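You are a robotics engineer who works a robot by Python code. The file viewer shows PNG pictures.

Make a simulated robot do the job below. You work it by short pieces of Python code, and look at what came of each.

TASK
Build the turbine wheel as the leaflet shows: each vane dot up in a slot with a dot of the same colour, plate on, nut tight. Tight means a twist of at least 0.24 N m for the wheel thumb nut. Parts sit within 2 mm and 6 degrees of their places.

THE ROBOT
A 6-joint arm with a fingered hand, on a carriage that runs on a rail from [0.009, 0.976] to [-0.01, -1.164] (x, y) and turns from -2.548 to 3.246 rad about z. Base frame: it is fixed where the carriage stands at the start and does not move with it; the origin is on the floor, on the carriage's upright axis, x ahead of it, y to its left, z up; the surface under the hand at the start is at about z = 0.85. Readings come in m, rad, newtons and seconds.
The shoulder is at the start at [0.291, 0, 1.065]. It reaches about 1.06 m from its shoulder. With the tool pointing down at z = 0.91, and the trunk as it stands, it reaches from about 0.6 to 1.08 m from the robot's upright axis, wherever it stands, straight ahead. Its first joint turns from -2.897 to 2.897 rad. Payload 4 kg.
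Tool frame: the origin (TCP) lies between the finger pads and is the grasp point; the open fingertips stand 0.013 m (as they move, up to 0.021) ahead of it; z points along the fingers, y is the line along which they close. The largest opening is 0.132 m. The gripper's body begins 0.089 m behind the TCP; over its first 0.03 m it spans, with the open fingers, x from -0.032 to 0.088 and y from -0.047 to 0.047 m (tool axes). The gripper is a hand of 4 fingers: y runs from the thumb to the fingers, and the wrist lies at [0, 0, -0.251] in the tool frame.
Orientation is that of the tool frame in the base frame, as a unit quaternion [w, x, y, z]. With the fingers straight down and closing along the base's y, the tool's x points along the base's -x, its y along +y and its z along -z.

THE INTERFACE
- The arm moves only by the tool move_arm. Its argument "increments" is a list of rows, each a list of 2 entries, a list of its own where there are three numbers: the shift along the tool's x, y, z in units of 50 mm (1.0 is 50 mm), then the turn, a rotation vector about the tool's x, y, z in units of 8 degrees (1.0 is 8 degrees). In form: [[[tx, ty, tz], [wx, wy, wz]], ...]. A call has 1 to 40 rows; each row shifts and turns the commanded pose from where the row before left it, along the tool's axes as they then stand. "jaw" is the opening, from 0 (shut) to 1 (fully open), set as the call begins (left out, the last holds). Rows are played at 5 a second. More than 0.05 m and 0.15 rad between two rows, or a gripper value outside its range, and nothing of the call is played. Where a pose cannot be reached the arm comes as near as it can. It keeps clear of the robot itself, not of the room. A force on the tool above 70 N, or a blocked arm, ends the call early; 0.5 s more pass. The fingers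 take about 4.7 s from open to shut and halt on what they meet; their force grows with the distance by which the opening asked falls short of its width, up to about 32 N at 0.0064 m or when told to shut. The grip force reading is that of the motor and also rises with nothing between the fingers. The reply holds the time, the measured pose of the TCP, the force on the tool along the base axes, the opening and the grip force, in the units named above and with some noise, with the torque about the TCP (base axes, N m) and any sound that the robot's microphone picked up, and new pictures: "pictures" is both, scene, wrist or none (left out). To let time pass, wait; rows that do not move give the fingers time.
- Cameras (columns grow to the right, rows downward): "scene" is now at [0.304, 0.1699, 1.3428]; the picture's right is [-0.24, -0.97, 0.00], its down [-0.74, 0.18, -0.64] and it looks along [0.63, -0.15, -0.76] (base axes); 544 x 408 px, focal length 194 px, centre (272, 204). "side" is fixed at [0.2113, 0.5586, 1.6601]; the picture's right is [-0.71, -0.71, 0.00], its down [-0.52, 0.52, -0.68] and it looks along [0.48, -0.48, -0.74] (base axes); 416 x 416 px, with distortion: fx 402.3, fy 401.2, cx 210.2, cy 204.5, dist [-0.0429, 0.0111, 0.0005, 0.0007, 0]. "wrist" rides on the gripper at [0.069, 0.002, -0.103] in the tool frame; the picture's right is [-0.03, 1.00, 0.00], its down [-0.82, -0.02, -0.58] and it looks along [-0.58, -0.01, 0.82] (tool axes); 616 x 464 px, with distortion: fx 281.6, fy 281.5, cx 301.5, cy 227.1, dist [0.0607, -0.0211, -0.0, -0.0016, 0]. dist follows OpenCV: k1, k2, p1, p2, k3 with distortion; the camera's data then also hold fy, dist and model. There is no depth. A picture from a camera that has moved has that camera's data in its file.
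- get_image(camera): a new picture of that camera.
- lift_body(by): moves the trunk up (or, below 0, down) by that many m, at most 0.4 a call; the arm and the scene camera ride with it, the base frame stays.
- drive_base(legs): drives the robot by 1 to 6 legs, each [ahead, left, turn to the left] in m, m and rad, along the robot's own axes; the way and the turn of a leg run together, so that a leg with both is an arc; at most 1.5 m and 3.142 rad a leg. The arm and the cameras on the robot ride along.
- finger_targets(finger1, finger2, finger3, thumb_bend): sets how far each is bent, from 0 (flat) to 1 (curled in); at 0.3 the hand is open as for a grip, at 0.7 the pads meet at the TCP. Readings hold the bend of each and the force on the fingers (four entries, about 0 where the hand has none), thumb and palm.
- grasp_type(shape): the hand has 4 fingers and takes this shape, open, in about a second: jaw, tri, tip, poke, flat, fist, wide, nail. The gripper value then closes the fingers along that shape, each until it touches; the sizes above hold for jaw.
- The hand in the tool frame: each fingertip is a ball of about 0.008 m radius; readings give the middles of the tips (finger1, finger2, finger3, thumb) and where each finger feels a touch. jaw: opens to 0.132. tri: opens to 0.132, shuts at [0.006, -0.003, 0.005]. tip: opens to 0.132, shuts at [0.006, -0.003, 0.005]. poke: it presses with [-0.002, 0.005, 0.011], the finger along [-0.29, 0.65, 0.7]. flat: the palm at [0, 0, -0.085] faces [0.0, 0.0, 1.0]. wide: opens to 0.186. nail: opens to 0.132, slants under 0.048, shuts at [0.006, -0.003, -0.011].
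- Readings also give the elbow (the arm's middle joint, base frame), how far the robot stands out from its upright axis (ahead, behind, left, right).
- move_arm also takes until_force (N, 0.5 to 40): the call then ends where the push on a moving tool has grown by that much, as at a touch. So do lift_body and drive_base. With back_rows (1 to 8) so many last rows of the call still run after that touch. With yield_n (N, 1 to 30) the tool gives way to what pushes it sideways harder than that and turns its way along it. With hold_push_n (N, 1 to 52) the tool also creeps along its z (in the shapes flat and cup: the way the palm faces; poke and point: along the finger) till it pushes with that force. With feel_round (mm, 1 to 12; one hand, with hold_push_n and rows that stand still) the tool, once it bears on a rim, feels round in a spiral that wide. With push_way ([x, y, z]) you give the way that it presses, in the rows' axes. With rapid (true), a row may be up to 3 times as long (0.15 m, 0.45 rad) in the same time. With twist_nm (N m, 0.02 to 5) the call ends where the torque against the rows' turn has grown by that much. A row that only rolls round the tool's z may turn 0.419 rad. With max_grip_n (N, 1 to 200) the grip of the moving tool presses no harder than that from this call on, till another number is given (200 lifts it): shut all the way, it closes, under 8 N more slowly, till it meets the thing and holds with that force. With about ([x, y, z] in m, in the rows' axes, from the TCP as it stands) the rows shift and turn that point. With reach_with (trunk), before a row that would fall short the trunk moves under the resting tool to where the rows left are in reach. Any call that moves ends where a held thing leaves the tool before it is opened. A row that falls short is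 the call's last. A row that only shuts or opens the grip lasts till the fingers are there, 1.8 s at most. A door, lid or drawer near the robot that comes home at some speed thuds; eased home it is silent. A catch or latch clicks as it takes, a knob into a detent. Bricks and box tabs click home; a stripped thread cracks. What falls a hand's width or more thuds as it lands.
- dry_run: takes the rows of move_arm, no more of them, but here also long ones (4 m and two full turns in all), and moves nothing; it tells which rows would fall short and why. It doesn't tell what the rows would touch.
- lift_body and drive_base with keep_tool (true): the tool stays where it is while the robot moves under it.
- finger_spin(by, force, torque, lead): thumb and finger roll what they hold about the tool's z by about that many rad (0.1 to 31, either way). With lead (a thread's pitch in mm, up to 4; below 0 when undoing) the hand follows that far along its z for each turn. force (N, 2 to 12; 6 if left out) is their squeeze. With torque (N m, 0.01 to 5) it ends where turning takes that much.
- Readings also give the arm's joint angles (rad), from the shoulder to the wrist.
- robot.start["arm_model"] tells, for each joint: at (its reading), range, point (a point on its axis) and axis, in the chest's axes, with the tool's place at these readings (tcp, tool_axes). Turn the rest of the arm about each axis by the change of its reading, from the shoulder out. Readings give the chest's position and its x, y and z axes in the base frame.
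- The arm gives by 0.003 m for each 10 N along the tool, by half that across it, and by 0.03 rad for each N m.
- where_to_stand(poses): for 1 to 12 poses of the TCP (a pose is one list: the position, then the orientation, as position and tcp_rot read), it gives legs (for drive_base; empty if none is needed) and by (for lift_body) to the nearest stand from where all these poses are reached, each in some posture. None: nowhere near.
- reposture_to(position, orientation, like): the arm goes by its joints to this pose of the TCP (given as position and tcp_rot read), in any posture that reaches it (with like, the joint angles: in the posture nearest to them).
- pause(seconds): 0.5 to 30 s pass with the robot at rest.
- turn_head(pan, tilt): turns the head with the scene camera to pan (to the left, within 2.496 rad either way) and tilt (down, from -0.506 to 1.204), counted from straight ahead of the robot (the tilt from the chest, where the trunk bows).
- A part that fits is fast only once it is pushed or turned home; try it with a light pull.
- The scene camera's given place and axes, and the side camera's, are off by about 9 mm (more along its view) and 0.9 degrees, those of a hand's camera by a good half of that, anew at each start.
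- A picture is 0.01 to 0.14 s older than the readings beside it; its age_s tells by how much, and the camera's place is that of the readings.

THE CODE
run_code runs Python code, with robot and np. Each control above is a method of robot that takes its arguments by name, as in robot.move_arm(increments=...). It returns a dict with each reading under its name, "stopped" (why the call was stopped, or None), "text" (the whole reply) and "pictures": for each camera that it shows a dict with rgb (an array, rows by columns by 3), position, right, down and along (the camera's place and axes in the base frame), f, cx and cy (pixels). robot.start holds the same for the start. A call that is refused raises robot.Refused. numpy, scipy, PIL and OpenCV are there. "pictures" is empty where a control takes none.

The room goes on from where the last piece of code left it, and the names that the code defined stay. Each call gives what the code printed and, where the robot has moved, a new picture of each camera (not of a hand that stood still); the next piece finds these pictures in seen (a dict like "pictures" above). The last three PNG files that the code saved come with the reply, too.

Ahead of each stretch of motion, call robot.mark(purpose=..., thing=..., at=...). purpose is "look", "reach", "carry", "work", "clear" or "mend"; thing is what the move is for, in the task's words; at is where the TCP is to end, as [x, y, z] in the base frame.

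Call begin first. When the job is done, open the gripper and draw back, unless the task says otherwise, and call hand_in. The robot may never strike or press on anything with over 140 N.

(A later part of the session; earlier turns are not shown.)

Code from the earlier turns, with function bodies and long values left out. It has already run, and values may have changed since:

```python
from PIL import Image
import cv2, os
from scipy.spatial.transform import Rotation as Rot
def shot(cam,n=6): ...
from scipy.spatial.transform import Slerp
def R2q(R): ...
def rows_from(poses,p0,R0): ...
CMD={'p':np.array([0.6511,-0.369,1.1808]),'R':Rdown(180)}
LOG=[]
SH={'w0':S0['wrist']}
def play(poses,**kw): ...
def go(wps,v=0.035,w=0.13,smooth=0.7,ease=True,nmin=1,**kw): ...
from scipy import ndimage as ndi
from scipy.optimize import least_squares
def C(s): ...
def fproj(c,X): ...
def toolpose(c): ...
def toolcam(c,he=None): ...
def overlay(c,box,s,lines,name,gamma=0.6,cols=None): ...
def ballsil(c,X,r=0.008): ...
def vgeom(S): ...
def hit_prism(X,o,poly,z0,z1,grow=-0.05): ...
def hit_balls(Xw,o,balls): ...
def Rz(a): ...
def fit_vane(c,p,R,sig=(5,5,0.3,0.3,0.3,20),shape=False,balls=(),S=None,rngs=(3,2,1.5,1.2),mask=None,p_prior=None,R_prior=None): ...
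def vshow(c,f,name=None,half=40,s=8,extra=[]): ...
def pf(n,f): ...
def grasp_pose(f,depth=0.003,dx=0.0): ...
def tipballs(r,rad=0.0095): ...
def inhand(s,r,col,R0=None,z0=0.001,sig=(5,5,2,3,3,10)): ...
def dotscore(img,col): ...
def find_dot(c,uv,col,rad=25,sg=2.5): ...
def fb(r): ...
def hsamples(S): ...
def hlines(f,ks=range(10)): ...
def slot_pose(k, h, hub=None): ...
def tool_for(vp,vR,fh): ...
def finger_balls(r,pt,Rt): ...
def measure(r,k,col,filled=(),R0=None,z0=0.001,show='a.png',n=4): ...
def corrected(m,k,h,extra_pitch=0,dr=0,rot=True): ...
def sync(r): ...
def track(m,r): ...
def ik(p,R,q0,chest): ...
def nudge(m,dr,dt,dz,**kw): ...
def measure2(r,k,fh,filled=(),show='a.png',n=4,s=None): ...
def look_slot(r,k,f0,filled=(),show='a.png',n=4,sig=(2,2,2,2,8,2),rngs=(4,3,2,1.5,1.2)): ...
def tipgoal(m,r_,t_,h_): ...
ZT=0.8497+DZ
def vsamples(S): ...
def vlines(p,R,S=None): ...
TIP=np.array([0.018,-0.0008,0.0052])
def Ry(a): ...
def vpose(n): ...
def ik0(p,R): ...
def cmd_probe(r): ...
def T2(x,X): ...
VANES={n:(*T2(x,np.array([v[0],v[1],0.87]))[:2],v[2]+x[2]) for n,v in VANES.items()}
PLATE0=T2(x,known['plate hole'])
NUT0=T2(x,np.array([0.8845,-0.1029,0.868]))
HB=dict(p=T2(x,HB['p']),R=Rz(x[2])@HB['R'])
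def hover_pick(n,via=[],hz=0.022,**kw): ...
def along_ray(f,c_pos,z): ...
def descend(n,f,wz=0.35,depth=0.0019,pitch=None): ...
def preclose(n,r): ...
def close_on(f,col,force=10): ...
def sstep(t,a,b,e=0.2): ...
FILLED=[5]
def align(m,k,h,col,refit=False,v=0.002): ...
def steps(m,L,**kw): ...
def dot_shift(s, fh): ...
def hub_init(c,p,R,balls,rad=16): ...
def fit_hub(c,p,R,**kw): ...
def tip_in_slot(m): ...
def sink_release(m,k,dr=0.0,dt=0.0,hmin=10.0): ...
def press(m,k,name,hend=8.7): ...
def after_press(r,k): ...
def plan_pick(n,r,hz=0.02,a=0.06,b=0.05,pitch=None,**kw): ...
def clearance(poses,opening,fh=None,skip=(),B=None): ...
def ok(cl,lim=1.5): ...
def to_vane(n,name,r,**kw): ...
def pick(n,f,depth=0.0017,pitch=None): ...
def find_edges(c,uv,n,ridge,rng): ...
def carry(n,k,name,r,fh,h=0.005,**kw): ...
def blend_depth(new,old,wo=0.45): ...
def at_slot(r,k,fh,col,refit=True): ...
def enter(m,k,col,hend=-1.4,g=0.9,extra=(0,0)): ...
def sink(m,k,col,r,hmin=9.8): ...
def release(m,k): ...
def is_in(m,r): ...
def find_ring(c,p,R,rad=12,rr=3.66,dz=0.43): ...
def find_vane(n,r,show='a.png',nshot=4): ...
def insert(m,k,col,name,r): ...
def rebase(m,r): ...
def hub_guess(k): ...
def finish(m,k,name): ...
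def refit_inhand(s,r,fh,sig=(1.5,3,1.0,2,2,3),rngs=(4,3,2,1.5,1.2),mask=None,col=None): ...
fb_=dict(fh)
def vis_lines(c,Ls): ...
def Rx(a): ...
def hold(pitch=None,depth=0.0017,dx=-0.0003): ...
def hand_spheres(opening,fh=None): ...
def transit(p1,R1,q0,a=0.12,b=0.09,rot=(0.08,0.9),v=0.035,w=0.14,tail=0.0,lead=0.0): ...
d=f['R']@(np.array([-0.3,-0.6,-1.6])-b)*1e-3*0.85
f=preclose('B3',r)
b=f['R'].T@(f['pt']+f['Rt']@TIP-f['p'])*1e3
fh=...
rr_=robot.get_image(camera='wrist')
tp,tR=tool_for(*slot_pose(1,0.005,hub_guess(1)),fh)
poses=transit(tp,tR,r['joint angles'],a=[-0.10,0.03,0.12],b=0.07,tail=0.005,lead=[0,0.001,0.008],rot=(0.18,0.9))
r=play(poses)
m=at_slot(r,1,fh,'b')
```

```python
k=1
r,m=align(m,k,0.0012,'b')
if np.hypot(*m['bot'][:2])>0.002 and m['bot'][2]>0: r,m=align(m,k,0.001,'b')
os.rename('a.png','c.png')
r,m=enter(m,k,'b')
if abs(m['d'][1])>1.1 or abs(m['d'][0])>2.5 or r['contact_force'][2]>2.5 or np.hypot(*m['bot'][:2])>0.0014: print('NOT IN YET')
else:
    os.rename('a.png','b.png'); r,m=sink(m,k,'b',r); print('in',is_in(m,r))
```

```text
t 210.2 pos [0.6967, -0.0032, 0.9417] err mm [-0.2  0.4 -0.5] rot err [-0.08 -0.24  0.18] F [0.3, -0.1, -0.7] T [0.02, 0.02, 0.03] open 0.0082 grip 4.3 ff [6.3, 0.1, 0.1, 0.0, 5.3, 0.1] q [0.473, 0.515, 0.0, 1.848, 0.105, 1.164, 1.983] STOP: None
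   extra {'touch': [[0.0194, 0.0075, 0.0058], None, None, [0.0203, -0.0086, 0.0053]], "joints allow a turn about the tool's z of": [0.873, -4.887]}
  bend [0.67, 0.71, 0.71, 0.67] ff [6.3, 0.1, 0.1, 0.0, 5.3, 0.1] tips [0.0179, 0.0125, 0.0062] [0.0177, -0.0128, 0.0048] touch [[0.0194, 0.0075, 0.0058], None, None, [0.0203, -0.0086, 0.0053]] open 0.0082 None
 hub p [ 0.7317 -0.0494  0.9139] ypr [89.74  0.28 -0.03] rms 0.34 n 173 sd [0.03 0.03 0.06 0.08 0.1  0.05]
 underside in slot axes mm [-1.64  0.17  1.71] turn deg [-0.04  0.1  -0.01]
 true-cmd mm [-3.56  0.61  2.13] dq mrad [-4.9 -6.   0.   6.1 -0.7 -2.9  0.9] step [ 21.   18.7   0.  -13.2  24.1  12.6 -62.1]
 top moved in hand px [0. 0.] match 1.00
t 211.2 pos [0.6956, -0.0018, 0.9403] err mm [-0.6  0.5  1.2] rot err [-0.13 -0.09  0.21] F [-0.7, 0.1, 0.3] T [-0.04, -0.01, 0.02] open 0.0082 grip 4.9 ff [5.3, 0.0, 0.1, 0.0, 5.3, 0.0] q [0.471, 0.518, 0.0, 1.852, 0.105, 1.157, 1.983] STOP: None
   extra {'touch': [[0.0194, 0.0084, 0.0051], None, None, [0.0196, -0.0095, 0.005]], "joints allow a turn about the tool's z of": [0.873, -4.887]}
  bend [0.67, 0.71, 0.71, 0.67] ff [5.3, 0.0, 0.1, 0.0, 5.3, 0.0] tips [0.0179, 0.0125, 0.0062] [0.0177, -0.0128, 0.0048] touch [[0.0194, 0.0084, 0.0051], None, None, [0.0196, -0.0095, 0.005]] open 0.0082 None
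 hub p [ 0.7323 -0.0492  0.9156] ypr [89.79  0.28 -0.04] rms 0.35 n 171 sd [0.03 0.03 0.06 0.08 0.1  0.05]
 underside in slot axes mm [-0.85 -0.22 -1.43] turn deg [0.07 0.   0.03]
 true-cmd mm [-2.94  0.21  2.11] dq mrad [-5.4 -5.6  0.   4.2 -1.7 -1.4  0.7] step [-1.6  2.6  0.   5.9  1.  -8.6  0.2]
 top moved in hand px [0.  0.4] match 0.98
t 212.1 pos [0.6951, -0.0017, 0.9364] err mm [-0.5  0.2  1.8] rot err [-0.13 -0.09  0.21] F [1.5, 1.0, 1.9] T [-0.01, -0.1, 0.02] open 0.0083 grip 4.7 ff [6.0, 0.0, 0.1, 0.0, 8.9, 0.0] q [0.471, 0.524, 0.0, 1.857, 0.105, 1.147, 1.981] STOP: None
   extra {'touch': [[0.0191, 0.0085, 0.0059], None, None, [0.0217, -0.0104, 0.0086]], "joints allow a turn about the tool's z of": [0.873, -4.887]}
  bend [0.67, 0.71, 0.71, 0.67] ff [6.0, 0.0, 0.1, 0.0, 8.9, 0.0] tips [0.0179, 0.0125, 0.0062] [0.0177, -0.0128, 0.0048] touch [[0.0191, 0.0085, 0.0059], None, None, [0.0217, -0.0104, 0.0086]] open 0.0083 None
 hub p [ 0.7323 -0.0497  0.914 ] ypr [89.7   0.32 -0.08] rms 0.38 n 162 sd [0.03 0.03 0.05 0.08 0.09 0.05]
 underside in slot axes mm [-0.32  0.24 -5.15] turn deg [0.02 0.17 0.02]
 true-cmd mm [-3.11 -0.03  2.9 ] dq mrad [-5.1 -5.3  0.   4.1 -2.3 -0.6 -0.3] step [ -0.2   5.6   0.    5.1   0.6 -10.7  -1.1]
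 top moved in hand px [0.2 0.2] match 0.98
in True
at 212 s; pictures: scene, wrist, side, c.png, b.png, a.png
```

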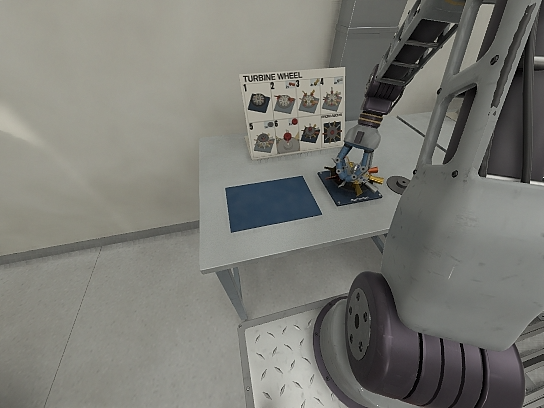

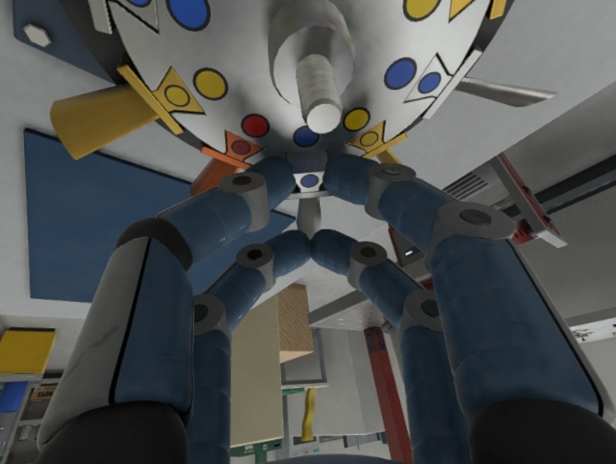

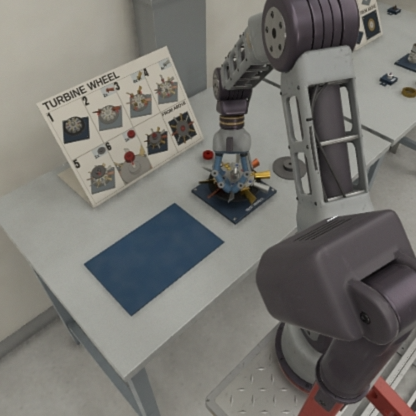

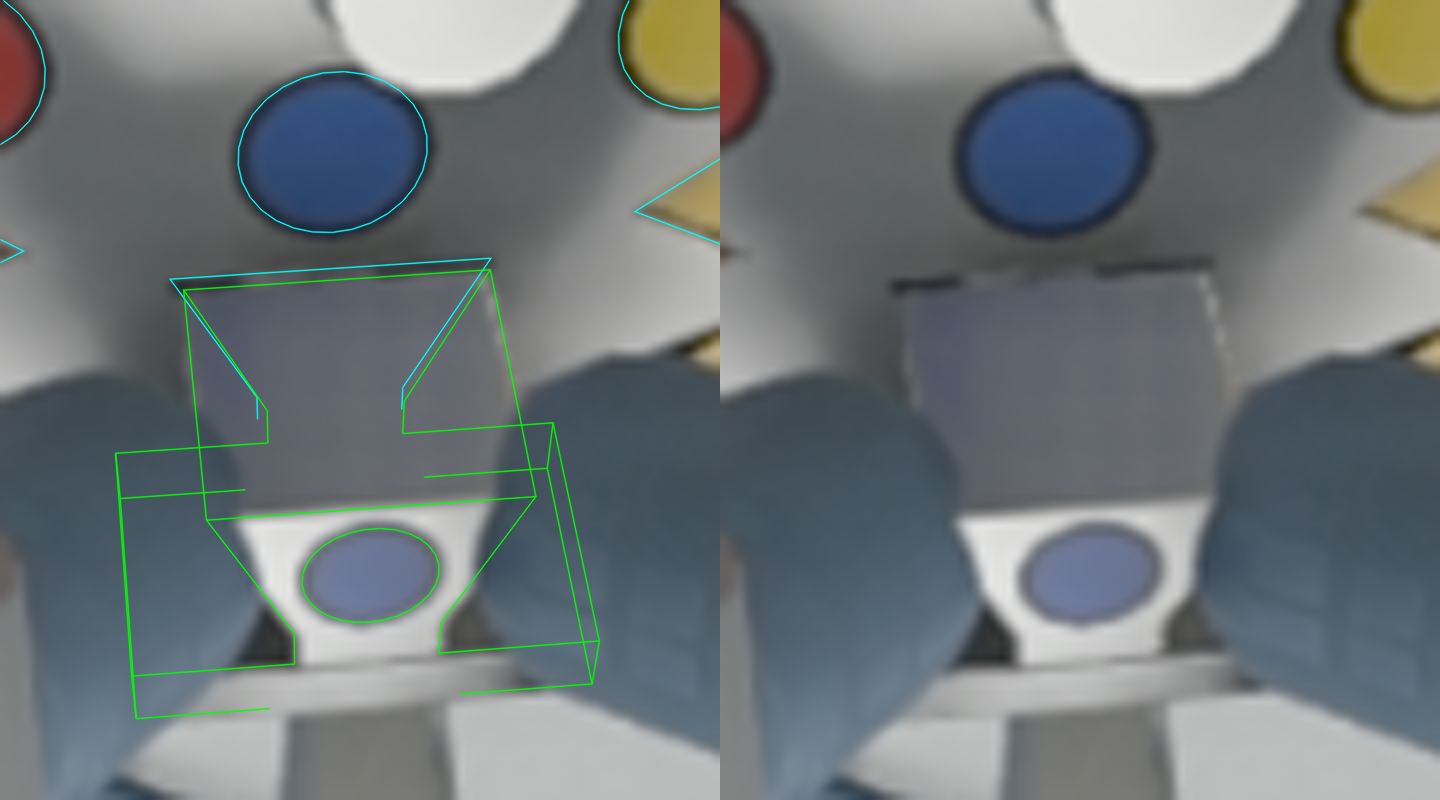

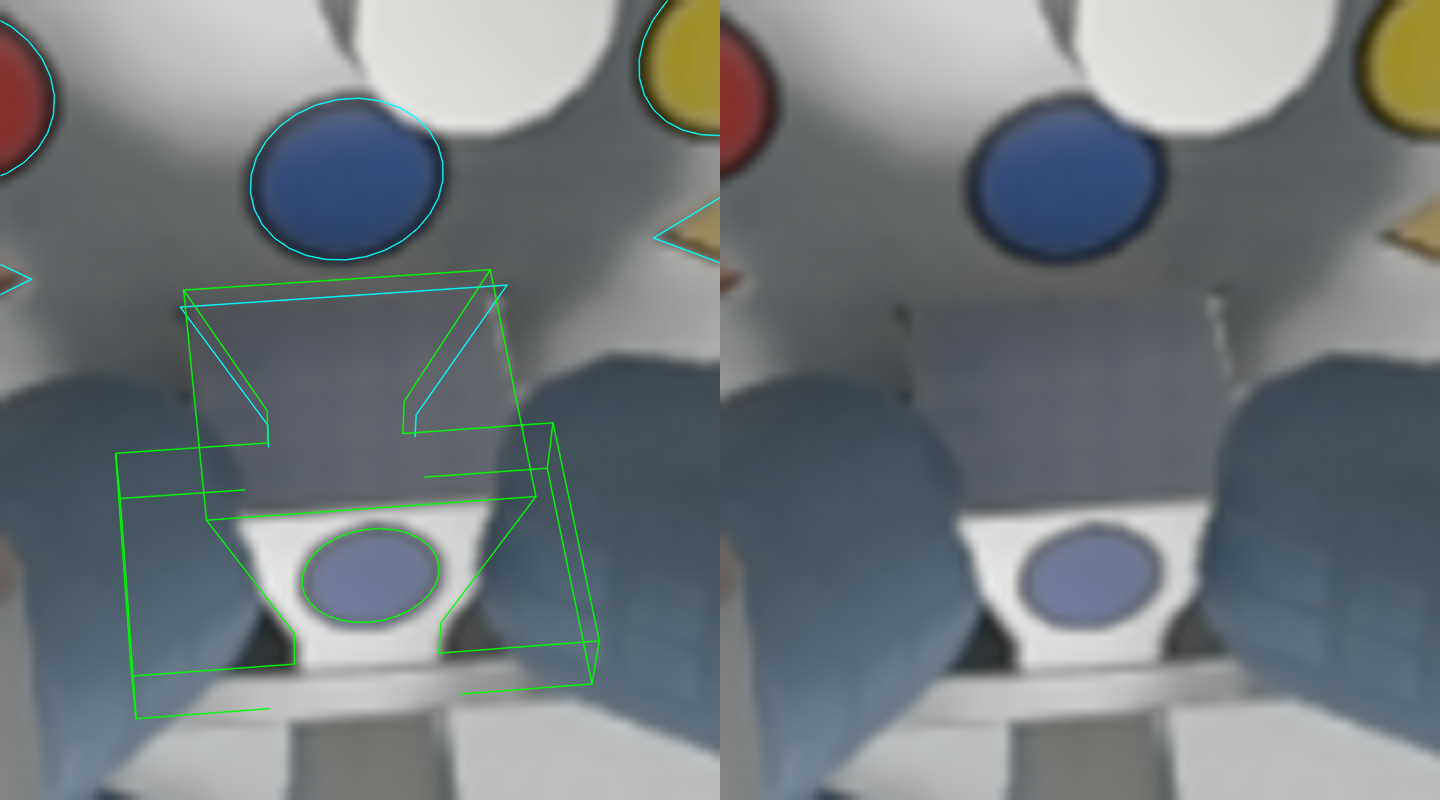

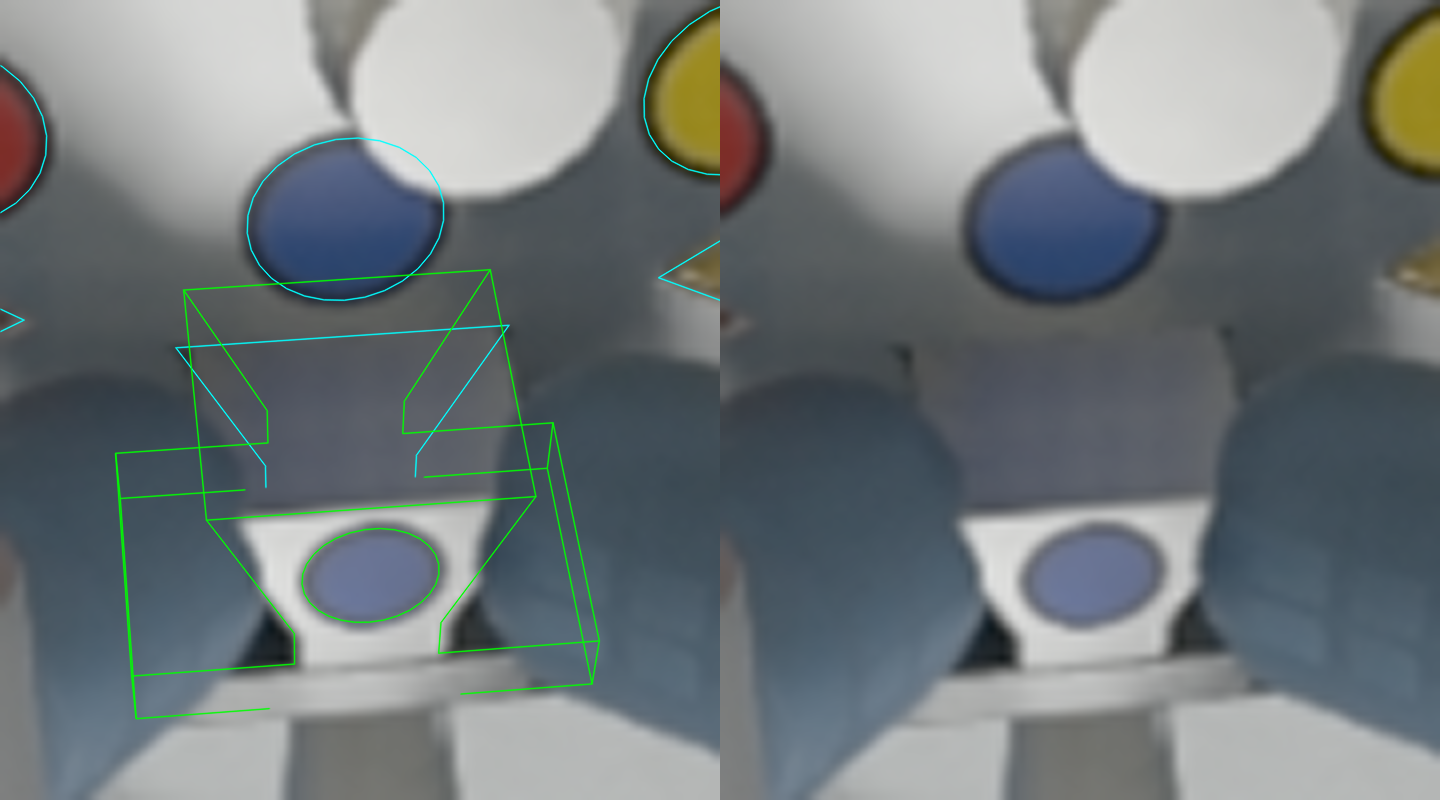

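```python
ROLL=0
def release(m,k):
    tip=tip_in_slot(m)*1e3; p0=CMD['p']; R0=CMD['R']; R1=tool_for(*slot_pose(k,0,m['h']),hold(20.5))[1]; sl=Slerp([0,1],Rot.from_matrix([R0,R1]))
    t0=p0+R0@TIP; ta=t0+m['Rs']@(np.array([48.5,0,21.5])-tip)*1e-3; Rm=sl([0.35]).as_matrix()[0]
    print('turn',np.degrees(Rot.from_matrix(R0.T@R1).as_rotvec()))
    r=play([(p0,R0),(t0+(ta-t0)*[.3,.3,.55]-Rm@TIP,Rm),(ta-R1@TIP,R1)],jaw=0.175); fb(r)
    return r,look_slot(r,k,(np.array([0.0488,0,0.008]),Ry(10)),filled=FILLED,show='b.png')
r=finish(m,1,'fourth blue-dot vane')
```

```text
turn [ 4.6819  2.0578 -0.9337]
t 214.0 pos [0.6946, -0.0004, 0.9439] err mm [ 0.2 -0.9 -0.5] rot err [ 0.17  0.38 -0.07] F [-0.3, 0.6, 0.4] T [0.0, 0.02, 0.0] open 0.0231 grip 0.1 ff [0.1, 0.0, 0.0, 0.0, 0.0, 0.1] q [0.499, 0.473, 0.0, 1.908, 0.166, 1.094, 1.916] STOP: None
   extra {"joints allow a turn about the tool's z of": [1.047, -4.887]}
  bend [0.63, 0.63, 0.63, 0.63] ff [0.1, 0.0, 0.0, 0.0, 0.0, 0.1] tips [0.018, 0.0204, 0.0052] [0.019, -0.0197, 0.0057] touch None open 0.0231 None
 hub p [ 0.7315 -0.0495  0.9158] ypr [89.77  0.07  0.06] rms 0.26 n 158 sd [0.04 0.04 0.07 0.11 0.12 0.07]
 dot [50.06  0.44  5.77] back-bottom [ 43.14  -0.21 -10.47] turn [-2.2  7.3  0.1] rms 0.24 tips [49.1 22.1 19.3] [ 48.2 -18.   18.4]
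 ring at the seat: score -0.01 [-1.14 -0.91 -0.  ] [45.32 47.77 53.11]
t 216.7 pos [0.6962, -0.0018, 0.9346] err mm [-0.8 -0.1  0.5] rot err [ 0.17  0.38 -0.07] F [1.0, -0.3, -0.4] T [-0.01, -0.02, -0.01] open 0.0001 grip 8.0 ff [0.1, 0.0, 0.0, 0.0, 0.1, 0.1] q [0.501, 0.494, 0.0, 1.902, 0.168, 1.079, 1.913] STOP: None
   extra {"joints allow a turn about the tool's z of": [1.047, -4.887]}
  bend [0.7, 0.72, 0.7, 0.7] ff [0.1, 0.0, 0.0, 0.0, 0.1, 0.1] tips [0.0185, 0.0067, 0.0049] [0.0187, -0.0043, 0.0045] touch None open 0.0001 None
 tip [45.7 -0.2 10. ]
at 217 s; pictures: scene, wrist, side, b.png, a.png
```

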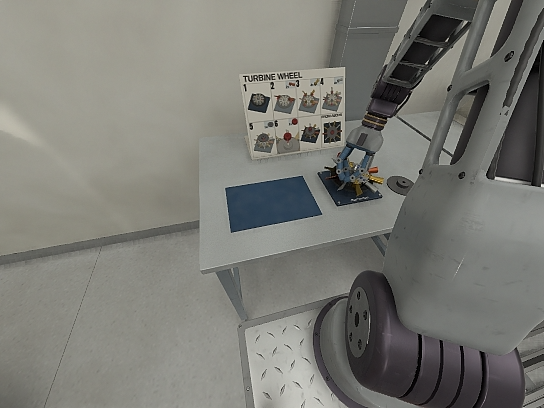

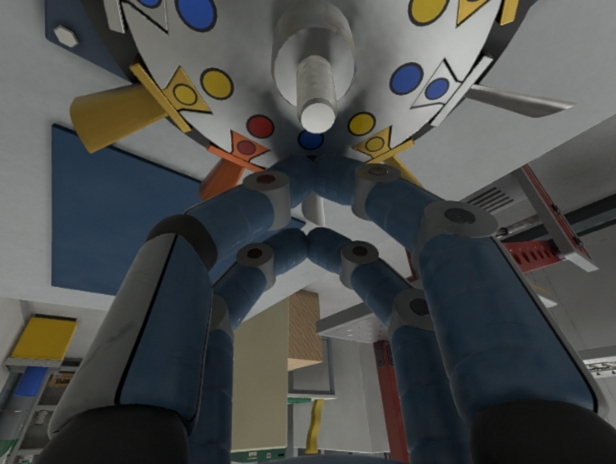

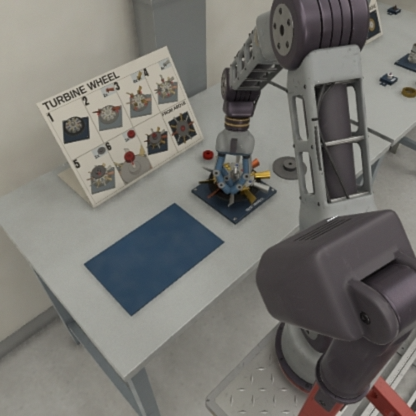

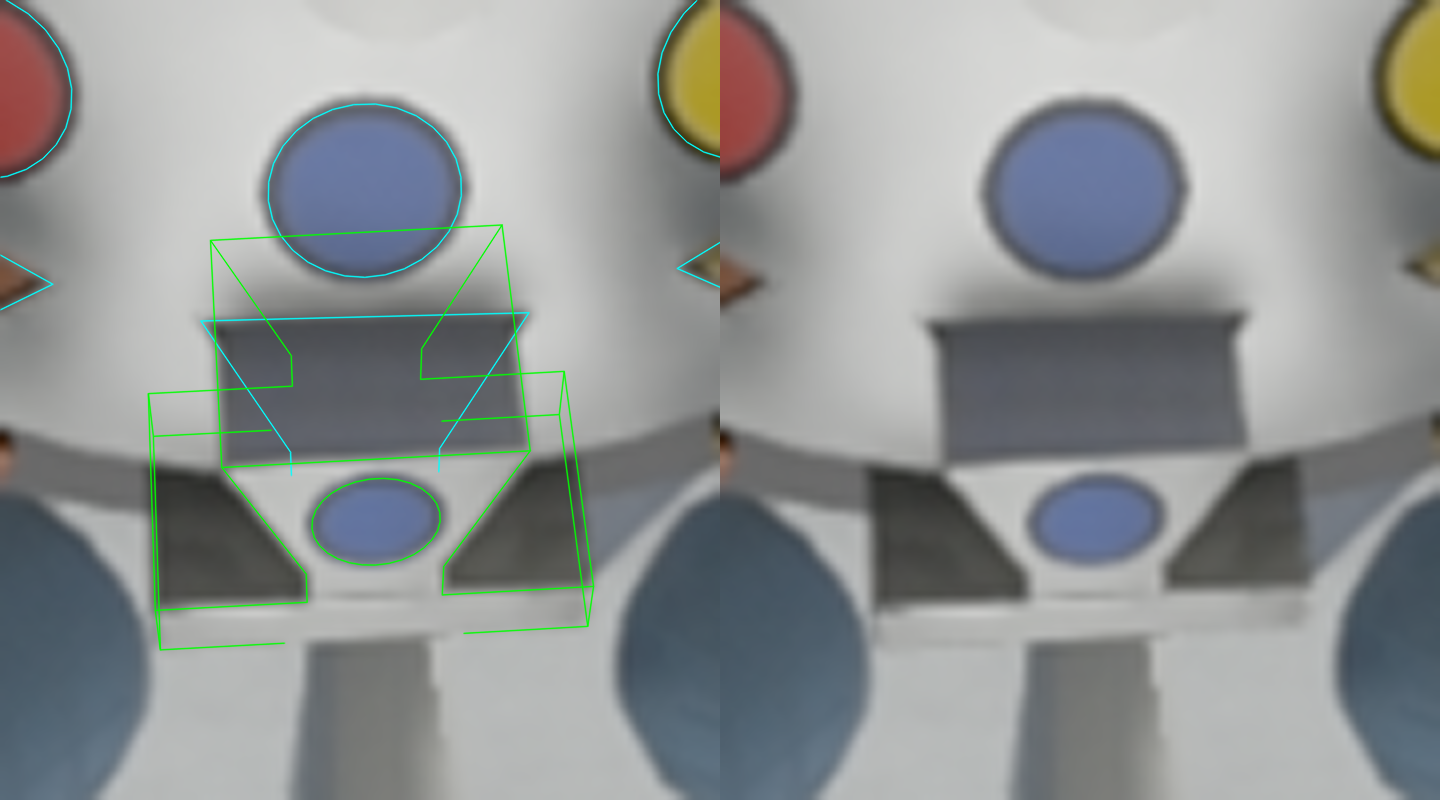

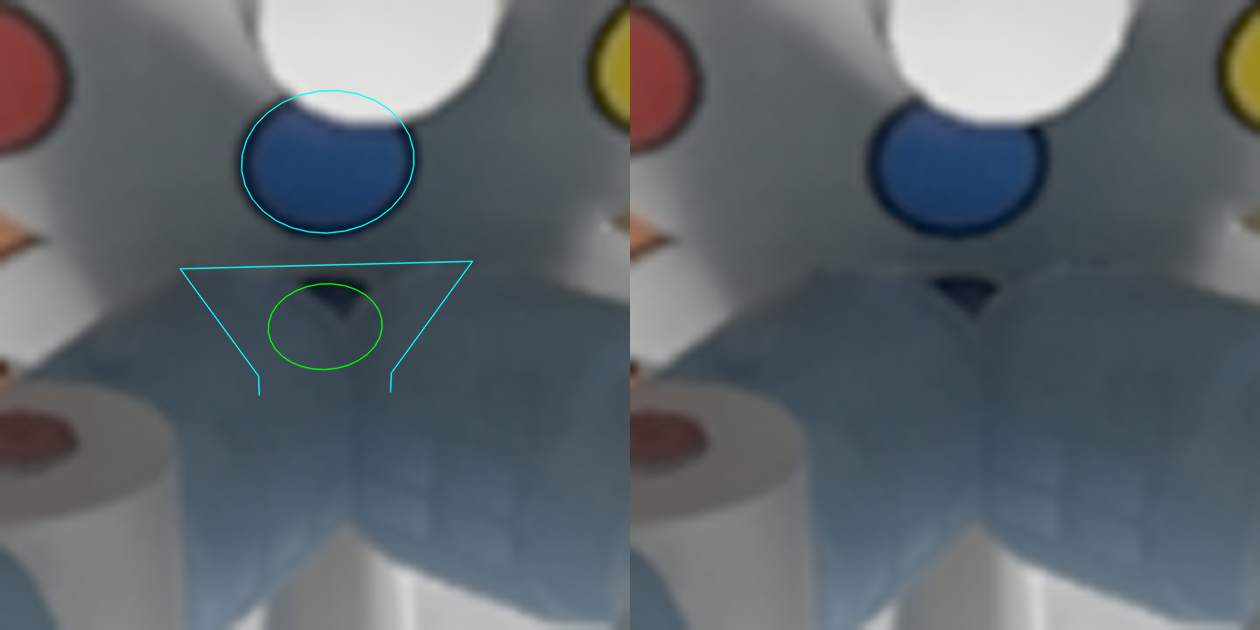

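```python
SH['s3']=fb_['s']; SH['s1']=shot('wrist',6)
def circ(p,rad,z=0,R=np.eye(3),n=72):
    a=np.linspace(0,2*np.pi,n+1); return np.array(p)+np.c_[rad*np.cos(a),rad*np.sin(a),0*a+z]@R.T*1e-3
ims=[]
for n in ('s3','p6','w0','w1'):
    c=C(SH[n]); p0=np.array([PLATE0[0],PLATE0[1],ZT]); u=fproj(c,p0); uv=fproj(c,circ(p0,55)); print(n,u,np.round(c['position'],3),uv.min(0),uv.max(0))
    hw=int(np.ptp(uv,axis=0).max()/2)+6; cu=(uv.min(0)+uv.max(0))/2; box=(cu[0]-hw,cu[1]-hw,cu[0]+hw,cu[1]+hw)
    im=overlay(c,box,640/(2*hw),[circ(p0,50,4),circ(p0,19,17),circ(p0,4.5,17)],None); o=np.zeros((650,650,3),np.uint8); o[:im.shape[0],:im.shape[1]]=im[:650,:650]; ims.append(o)
Image.fromarray(np.vstack([np.hstack(ims[:2]),np.hstack(ims[2:])])).save('a.png')
```

```text
s3 [540.3314 148.6776] [ 0.77  -0.035  1.02 ] [456.2856  73.2978] [647.6744 196.9465]
p6 [124.3956 176.6447] [ 0.701 -0.022  1.023] [ 36.4614 115.8759] [195.8883 217.2086]
w0 [390.7659 107.1746] [ 0.582 -0.374  1.286] [352.2078  62.0541] [430.8754 145.2111]
w1 [130.8874 110.9986] [ 0.66  -0.075  1.135] [62.1897 38.5562] [192.8473 167.0323]
at 217 s; pictures: a.png
```

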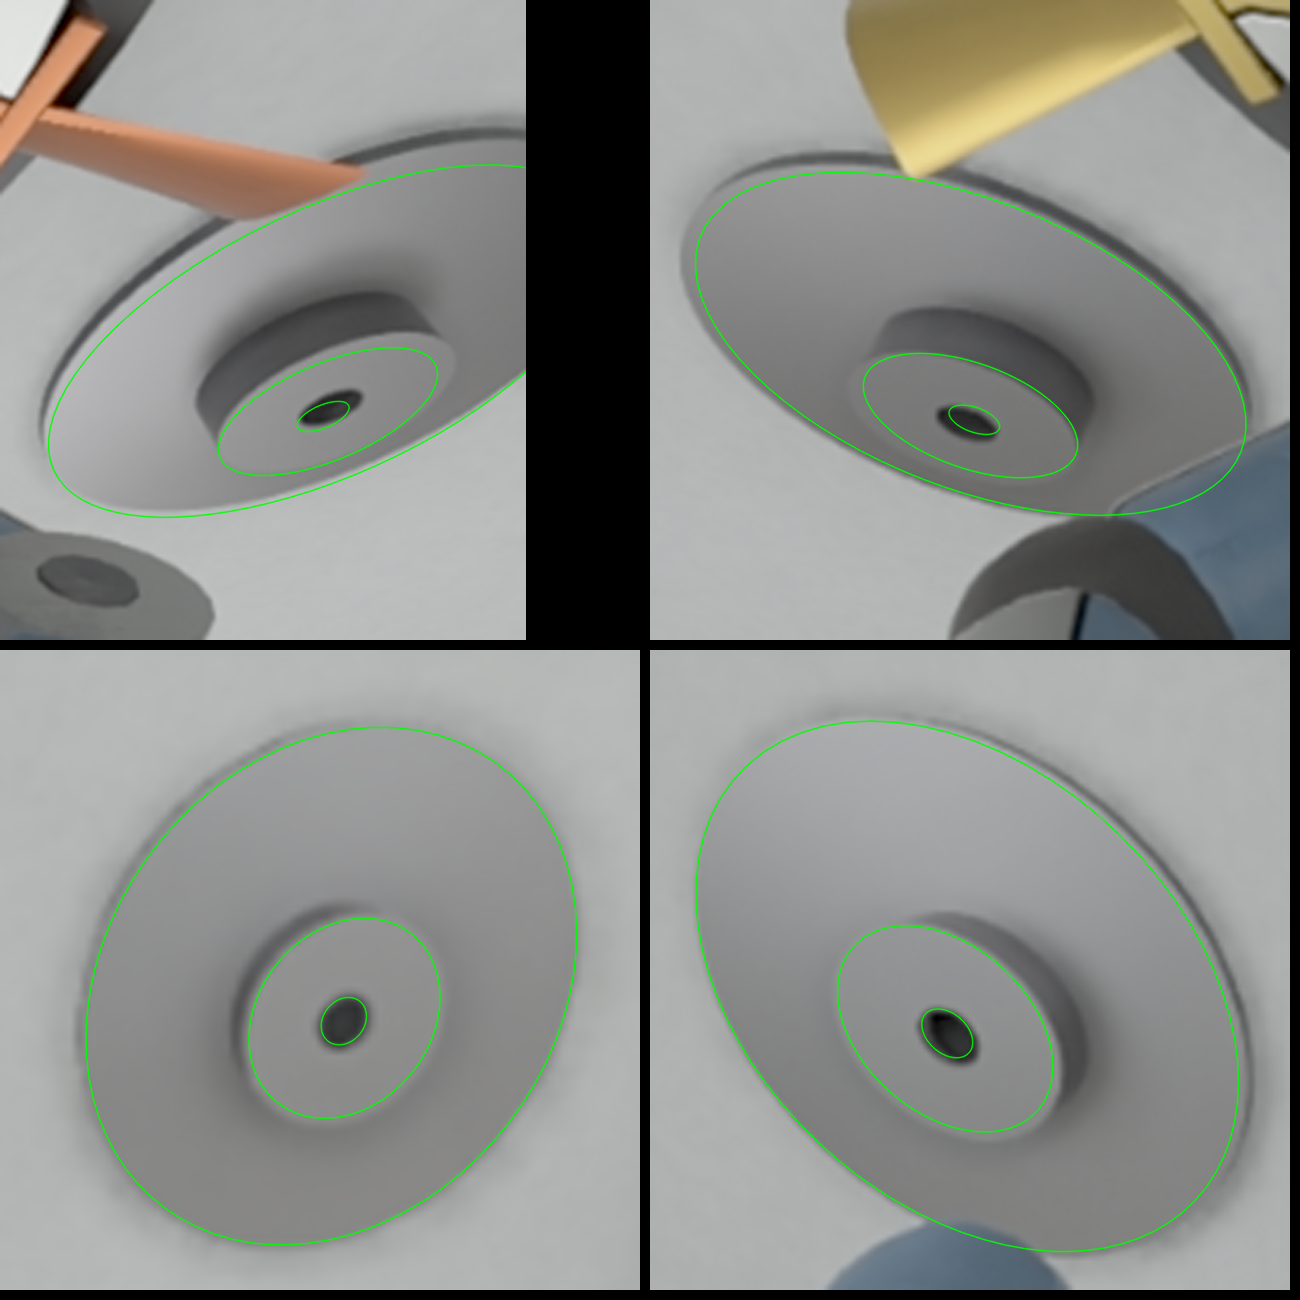

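```python
def edge_search(img,uv,n,pol,rng):
    t=np.arange(-rng-1,rng+1.01,0.2); tg=np.c_[-n[:,1],n[:,0]]; acc=0
    for s_ in (-0.7,0,0.7):
        U=uv[:,None]+n[:,None]*t[None,:,None]+tg[:,None]*s_; acc=acc+ndi.map_coordinates(img,[U[...,1],U[...,0]],order=3,mode='nearest')/3
    g=ndi.gaussian_filter1d(acc,2,axis=1,order=1)/0.2; g=np.where(pol[:,None]==0,np.abs(g),g*pol[:,None]); gw=g*np.exp(-0.5*(t/(rng*1.2))**2); gw[:,np.abs(t)>rng]=-1e9
    i=gw.argmax(1); return t[i],g[np.arange(len(i)),i]
def circ_pts(c,p,R,spec,n=60):
    # spec: (radius, height, side, polarity outward); side 1 near, -1 far, 0 all
    o=R.T@(c['position']-p); a0=np.arctan2(o[1],o[0]); A=[];I=[]
    for i,(rad,z,side,pol) in enumerate(spec):
        m_=n if rad>10 else 24; lim=np.arccos(min(0.99,rad*1e-3/np.hypot(o[0],o[1])))
        a=np.linspace(0,2*np.pi,m_,endpoint=False) if side==0 else a0+np.linspace(-1,1,m_//2)*lim*0.8 if side==1 else a0+np.pi+np.linspace(-1,1,m_//2)*(np.pi-lim)*0.95
        A.append(a);I.append(np.full(len(a),i))
    return np.concatenate(A),np.concatenate(I)
def circ_X(spec,A,I,dr=0):
    S=np.array(spec,float)[I]; return np.c_[(S[:,0]+dr)*np.cos(A),(S[:,0]+dr)*np.sin(A),S[:,1]]*1e-3
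def circ_obs(c,p,R,spec,rng,img=None,bad=None):
    img=c['rgb'].mean(2) if img is None else img
    A,I=circ_pts(c,p,R,spec); uv=fproj(c,p+circ_X(spec,A,I)@R.T); t=fproj(c,p+circ_X(spec,A+0.01,I)@R.T)-uv; n=np.c_[-t[:,1],t[:,0]]; n/=np.linalg.norm(n,axis=1)[:,None]
    n*=np.sign(((fproj(c,p+circ_X(spec,A,I,0.1)@R.T)-uv)*n).sum(1))[:,None]
    off,g=edge_search(img,uv,n,np.array(spec,float)[I,3],rng); H,W_=img.shape; vis=(uv[:,0]>4)&(uv[:,1]>4)&(uv[:,0]<W_-5)&(uv[:,1]<H-5)
    if bad is not None: vis&=ndi.map_coordinates(bad.astype(float),[uv[:,1],uv[:,0]],order=0,mode='nearest')<0.5
    return A,I,uv+n*off[:,None],n,np.clip(g/10,0,1)*vis*(g>2)
def coloured(c,thr=0.12,it=3):
    im=ndi.gaussian_filter(c['rgb'],(0.7,0.7,0)); return ndi.binary_dilation(np.abs(im[...,2]-im[...,0])/(im.mean(2)+25)>thr,iterations=it)
PS=np.array([51,3,21,17,5.4])
pspec=lambda S:[(S[0],0,1,1),(S[0],S[1],-1,1),(S[0],S[1],1,-1),(S[2],S[1],1,1),(S[2],S[3],1,-1),(S[4],S[3],0,1)]
cams=[C(SH[n]) for n in ('s3','p6','w0','w1')]; PP=np.array([[PLATE0[0],PLATE0[1]]]*4)+[[-.001,0.0005],[-.001,-.001],[0,0],[0,0]]
for rng in (5,4,2.5,1.5,1.2):
    ob=[circ_obs(c,np.r_[p,ZT],np.eye(3),pspec(PS),rng,bad=coloured(c)) for c,p in zip(cams,PP)]
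    def res(x):
        return np.concatenate([((fproj(c,np.r_[x[5+2*j:7+2*j],ZT]+circ_X(pspec(x[:5]),A,I))-tg)*n).sum(1)*w*(1 if j<2 else 0.5) for j,(c,(A,I,tg,n,w)) in enumerate(zip(cams,ob))])
    so=least_squares(res,np.r_[PS,PP.ravel()],loss='soft_l1',f_scale=0.3,x_scale=[1]*5+[1e-3]*8); PS=so.x[:5]; PP=so.x[5:].reshape(4,2)
print(PS,PP,np.sqrt(np.mean(so.fun**2)))
ims=[]
for c,p in zip(cams[:2],PP):
    p0=np.r_[p,ZT]; uv=fproj(c,circ(p0,30,10)); hw=int(np.ptp(uv,axis=0).max()/2)+6; cu=(uv.min(0)+uv.max(0))/2; box=(cu[0]-hw,cu[1]-hw,cu[0]+hw,cu[1]+hw)
    for L in ([circ(p0,a,b) for a,b,_,_ in pspec(PS)],[]):
        im=overlay(c,box,640/(2*hw),L,None,gamma=0.5); o=np.zeros((650,650,3),np.uint8); o[:im.shape[0],:im.shape[1]]=im[:650,:650]; ims.append(o)
Image.fromarray(np.vstack([np.hstack(ims[:2]),np.hstack(ims[2:])])).save('a.png')
```

```text
[51.3237  4.1176 19.7132 17.7743  5.2962] [[ 0.6829 -0.2418]
 [ 0.679  -0.2445]
 [ 0.6801 -0.2442]
 [ 0.6806 -0.2435]] 0.1904675485120345
at 217 s; pictures: a.png
```

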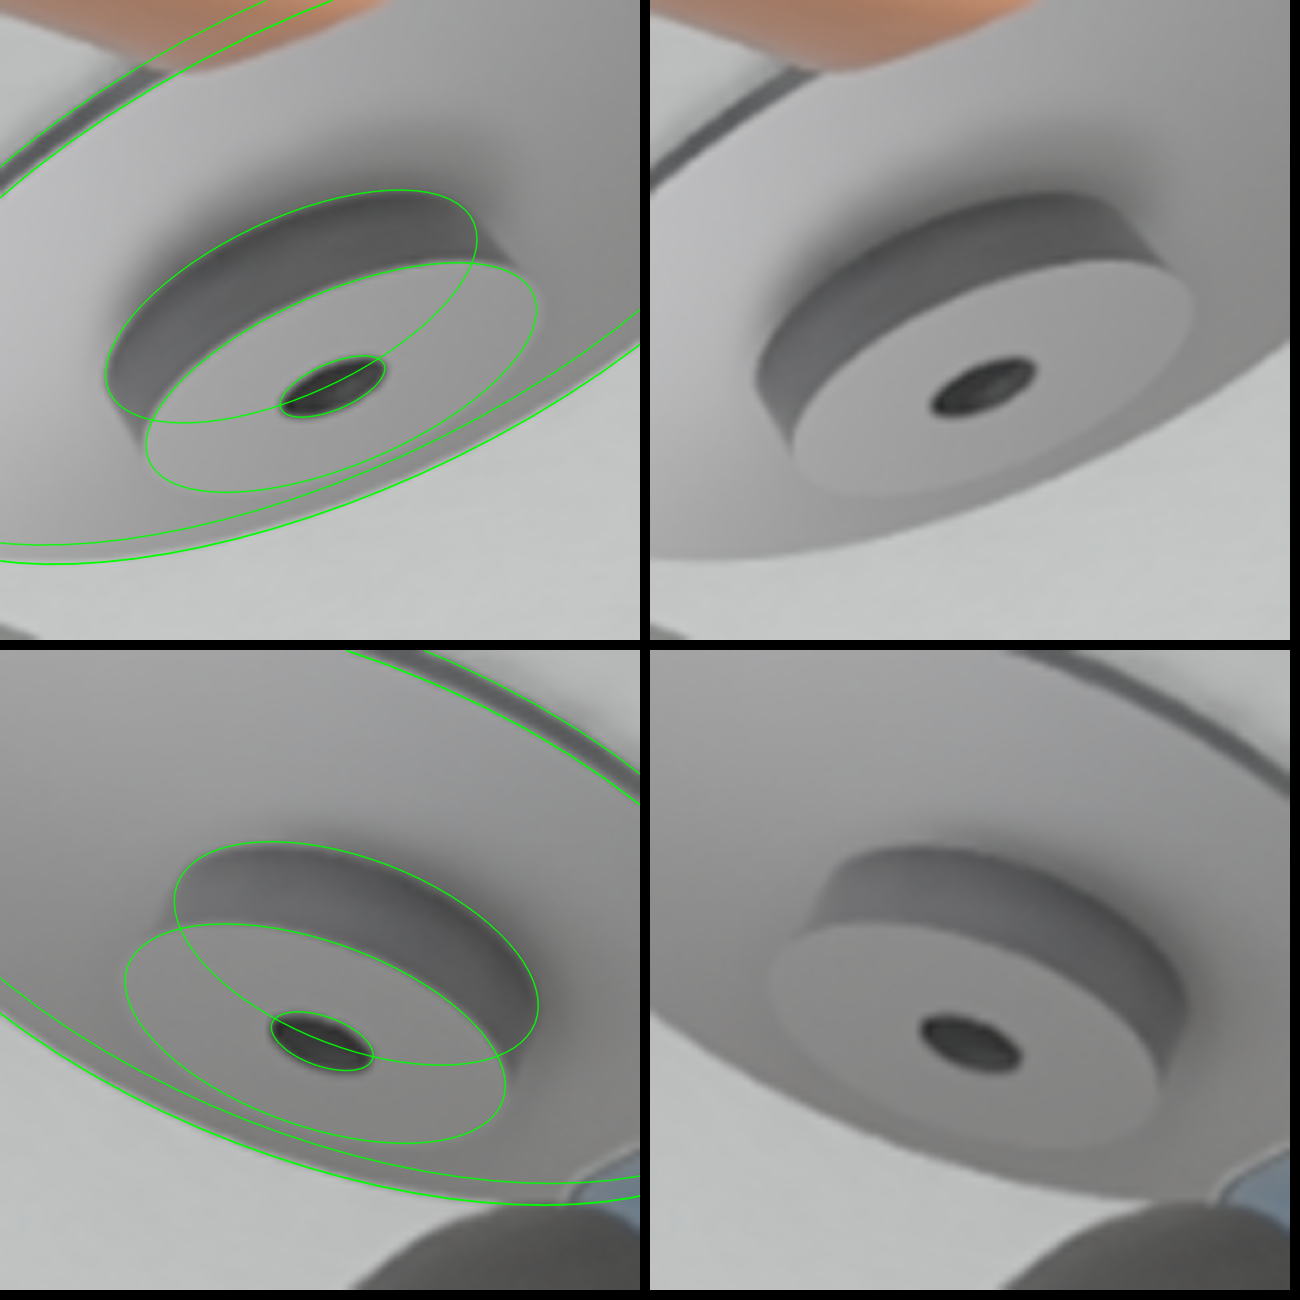

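```python
ims=[]
for n in ('s3','s1'):
    s=SH[n]; c=C(s); h=fit_hub(c,HB['p'].copy()+[0.001,0.001,0],HB['R'],sig=(3,3,3,0.15,0.15,0.3),filled=list(range(10))); p0=h['p']; print(np.round(p0,4),h['rms'])
    box=(255,0,375,140)
    ims+= [overlay(c,box,5,[circ(p0,14,0),circ(p0,12,10),circ(p0,4,10),circ(p0,4,36)],None,gamma=1.0)]
ims+=[overlay(c,box,5,[],None,gamma=1.0)]
Image.fromarray(np.hstack(ims)).save('a.png')
ims=[]
for n in ('w1','w2','b2h','b2g'):
    c=C(SH[n]); p0=np.array([NUT0[0],NUT0[1],ZT]); uv=fproj(c,np.r_[circ(p0,22),circ(p0,22,18)]); print(n,np.round(c['position'],3),uv.min(0),uv.max(0))
    hw=int(np.ptp(uv,axis=0).max()/2)+3; cu=(uv.min(0)+uv.max(0))/2; box=(cu[0]-hw,cu[1]-hw,cu[0]+hw,cu[1]+hw); col_=[]
    for L in ([circ(p0,16,0),circ(p0,16,16),circ(p0,4,16)],[]):
        im=overlay(c,box,400/(2*hw),L,None); o=np.zeros((405,405,3),np.uint8); o[:im.shape[0],:im.shape[1]]=im[:405,:405]; col_.append(o)
    ims.append(np.vstack(col_))
Image.fromarray(np.hstack(ims)).save('b.png')
```

```text
[ 0.7299 -0.0489  0.9149] 0.30432576411203177
[ 0.7315 -0.0499  0.914 ] 0.35646094448796284
w1 [ 0.66  -0.075  1.135] [310.6193 228.6836] [347.1144 265.17  ]
w2 [0.719 0.154 1.085] [330.8184 300.897 ] [368.1649 335.3722]
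b2h [0.839 0.379 0.975] [303.2885 334.5811] [331.0834 353.4588]
b2g [0.837 0.377 0.954] [294.649 349.058] [323.1505 367.8474]
at 217 s; pictures: a.png, b.png
```

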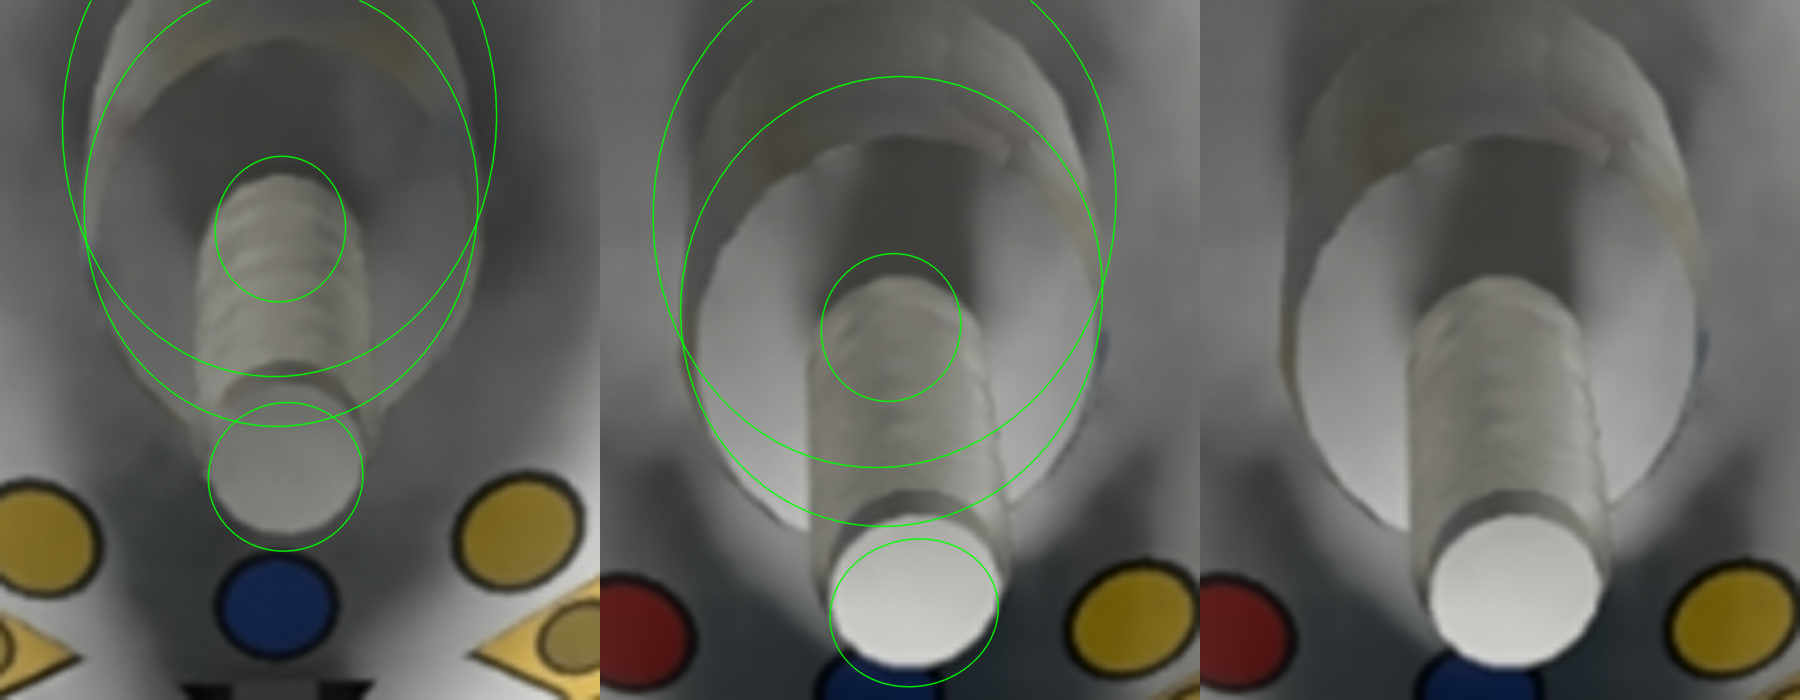

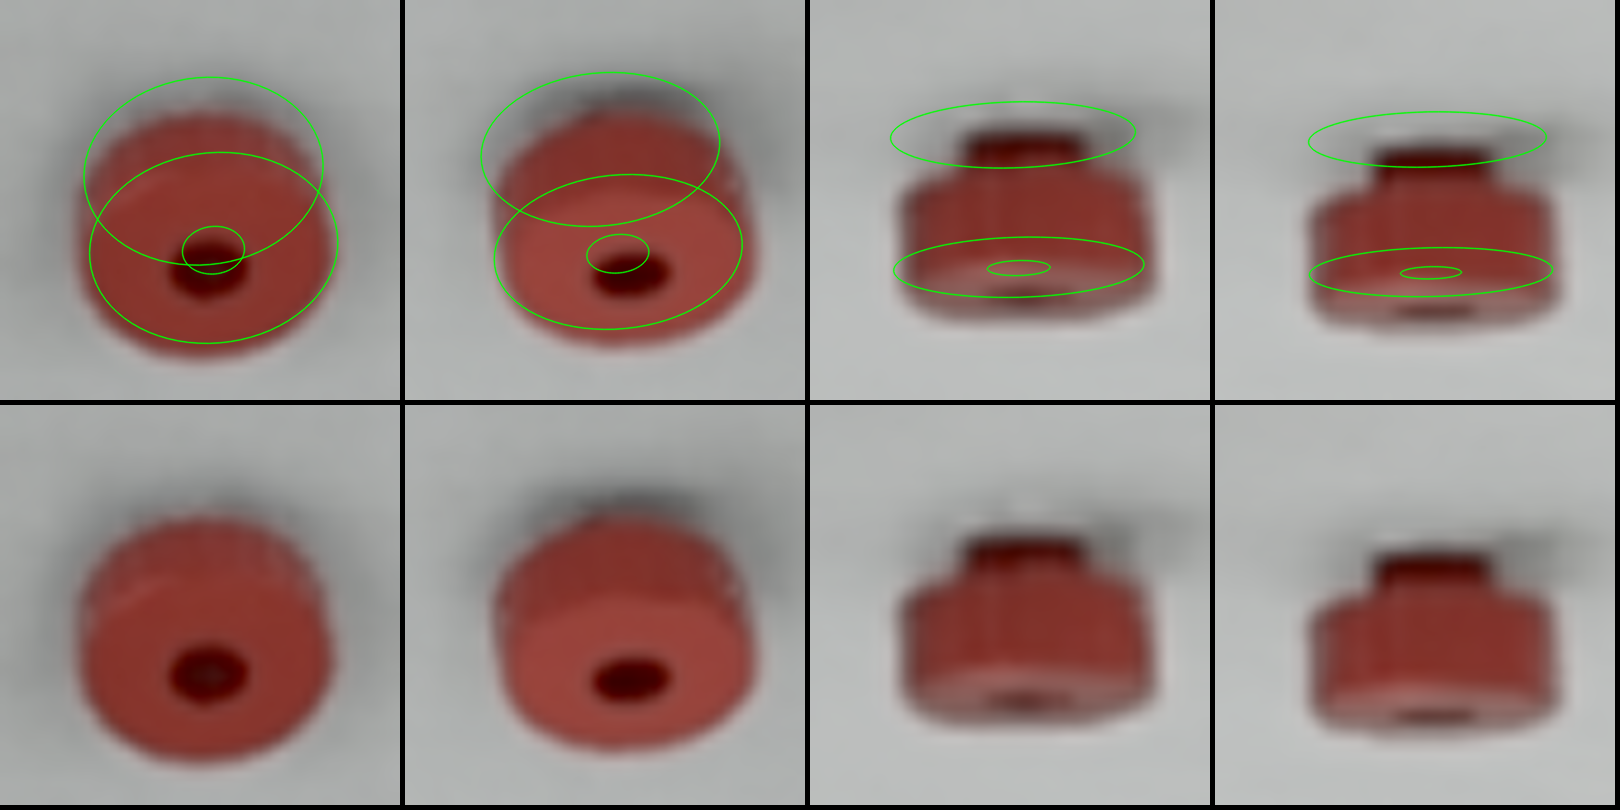

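```python
def Rtool(az):
    x=np.array([np.cos(np.radians(az)),np.sin(np.radians(az)),0]); z=np.array([0,0,-1.]); return np.c_[x,np.cross(z,x),z]
PS=np.array([51.2,4.0,19.9,17.9,5.3]); PL=np.array([0.6808,-0.2432,ZT]); GC=np.array([0,-0.0006,0.0052])
gR=Rtool(70); gp=PL+[0,0,0.0148]-gR@GC
poses=transit(gp+[0,0,0.022],gR,r['joint angles'],a=[-0.01,0,0.13],b=0.11,tail=0.006,lead=0.006,w=0.145,rot=(0.12,0.95))
print(clearance(poses[2:],0.048)); print([clearance([p_],0.048)['stud'][0] for p_ in poses]); print(np.round([p for p,_ in poses],3))
print(robot.dry_run(increments=rows_from(poses,CMD['p'],CMD['R']))['text'])
```

```text
plan rows 24 turn 124 j7 [-0.48  1.92] j6 min 0.78 max dq 0.18 top z 1.014
{'stud': (34.7, 0), 'hub': (20.9, 0), 'seated': (21.9, (0, 0)), 'leaflet': (230.9, 0)}
[29.9, 29.9, 34.7, 34.8, 35.7, 38.7, 41.4, 43.8, 46.2, 49.7, 54.8, 61.5, 70.0, 79.5, 89.9, 101.4, 113.4, 123.8, 122.9, 120.8, 115.3, 110.6, 109.1, 108.2]
[[ 0.697 -0.002  0.936]
 [ 0.697 -0.002  0.94 ]
 [ 0.696 -0.003  0.956]
 [ 0.694 -0.012  0.979]
 [ 0.691 -0.032  1.   ]
 [ 0.69  -0.046  1.007]
 [ 0.689 -0.059  1.011]
 [ 0.688 -0.073  1.013]
 [ 0.687 -0.087  1.014]
 [ 0.686 -0.102  1.013]
 [ 0.686 -0.117  1.011]
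 [ 0.685 -0.132  1.008]
 [ 0.684 -0.147  1.003]
 [ 0.684 -0.162  0.998]
 [ 0.683 -0.176  0.991]
 [ 0.683 -0.189  0.983]
 [ 0.683 -0.201  0.974]
 [ 0.682 -0.213  0.965]
 [ 0.682 -0.223  0.953]
 [ 0.682 -0.236  0.933]
 [ 0.681 -0.242  0.912]
 [ 0.681 -0.243  0.9  ]
 [ 0.681 -0.243  0.896]
 [ 0.681 -0.243  0.894]]
every row is in reach
fingertips at the last pose, as now bent (base frame): [[0.693, -0.229, 0.888], [0.678, -0.262, 0.888], [0.668, -0.258, 0.888], [0.683, -0.224, 0.888]]
at 217 s; pictures: scene, wrist, side
```

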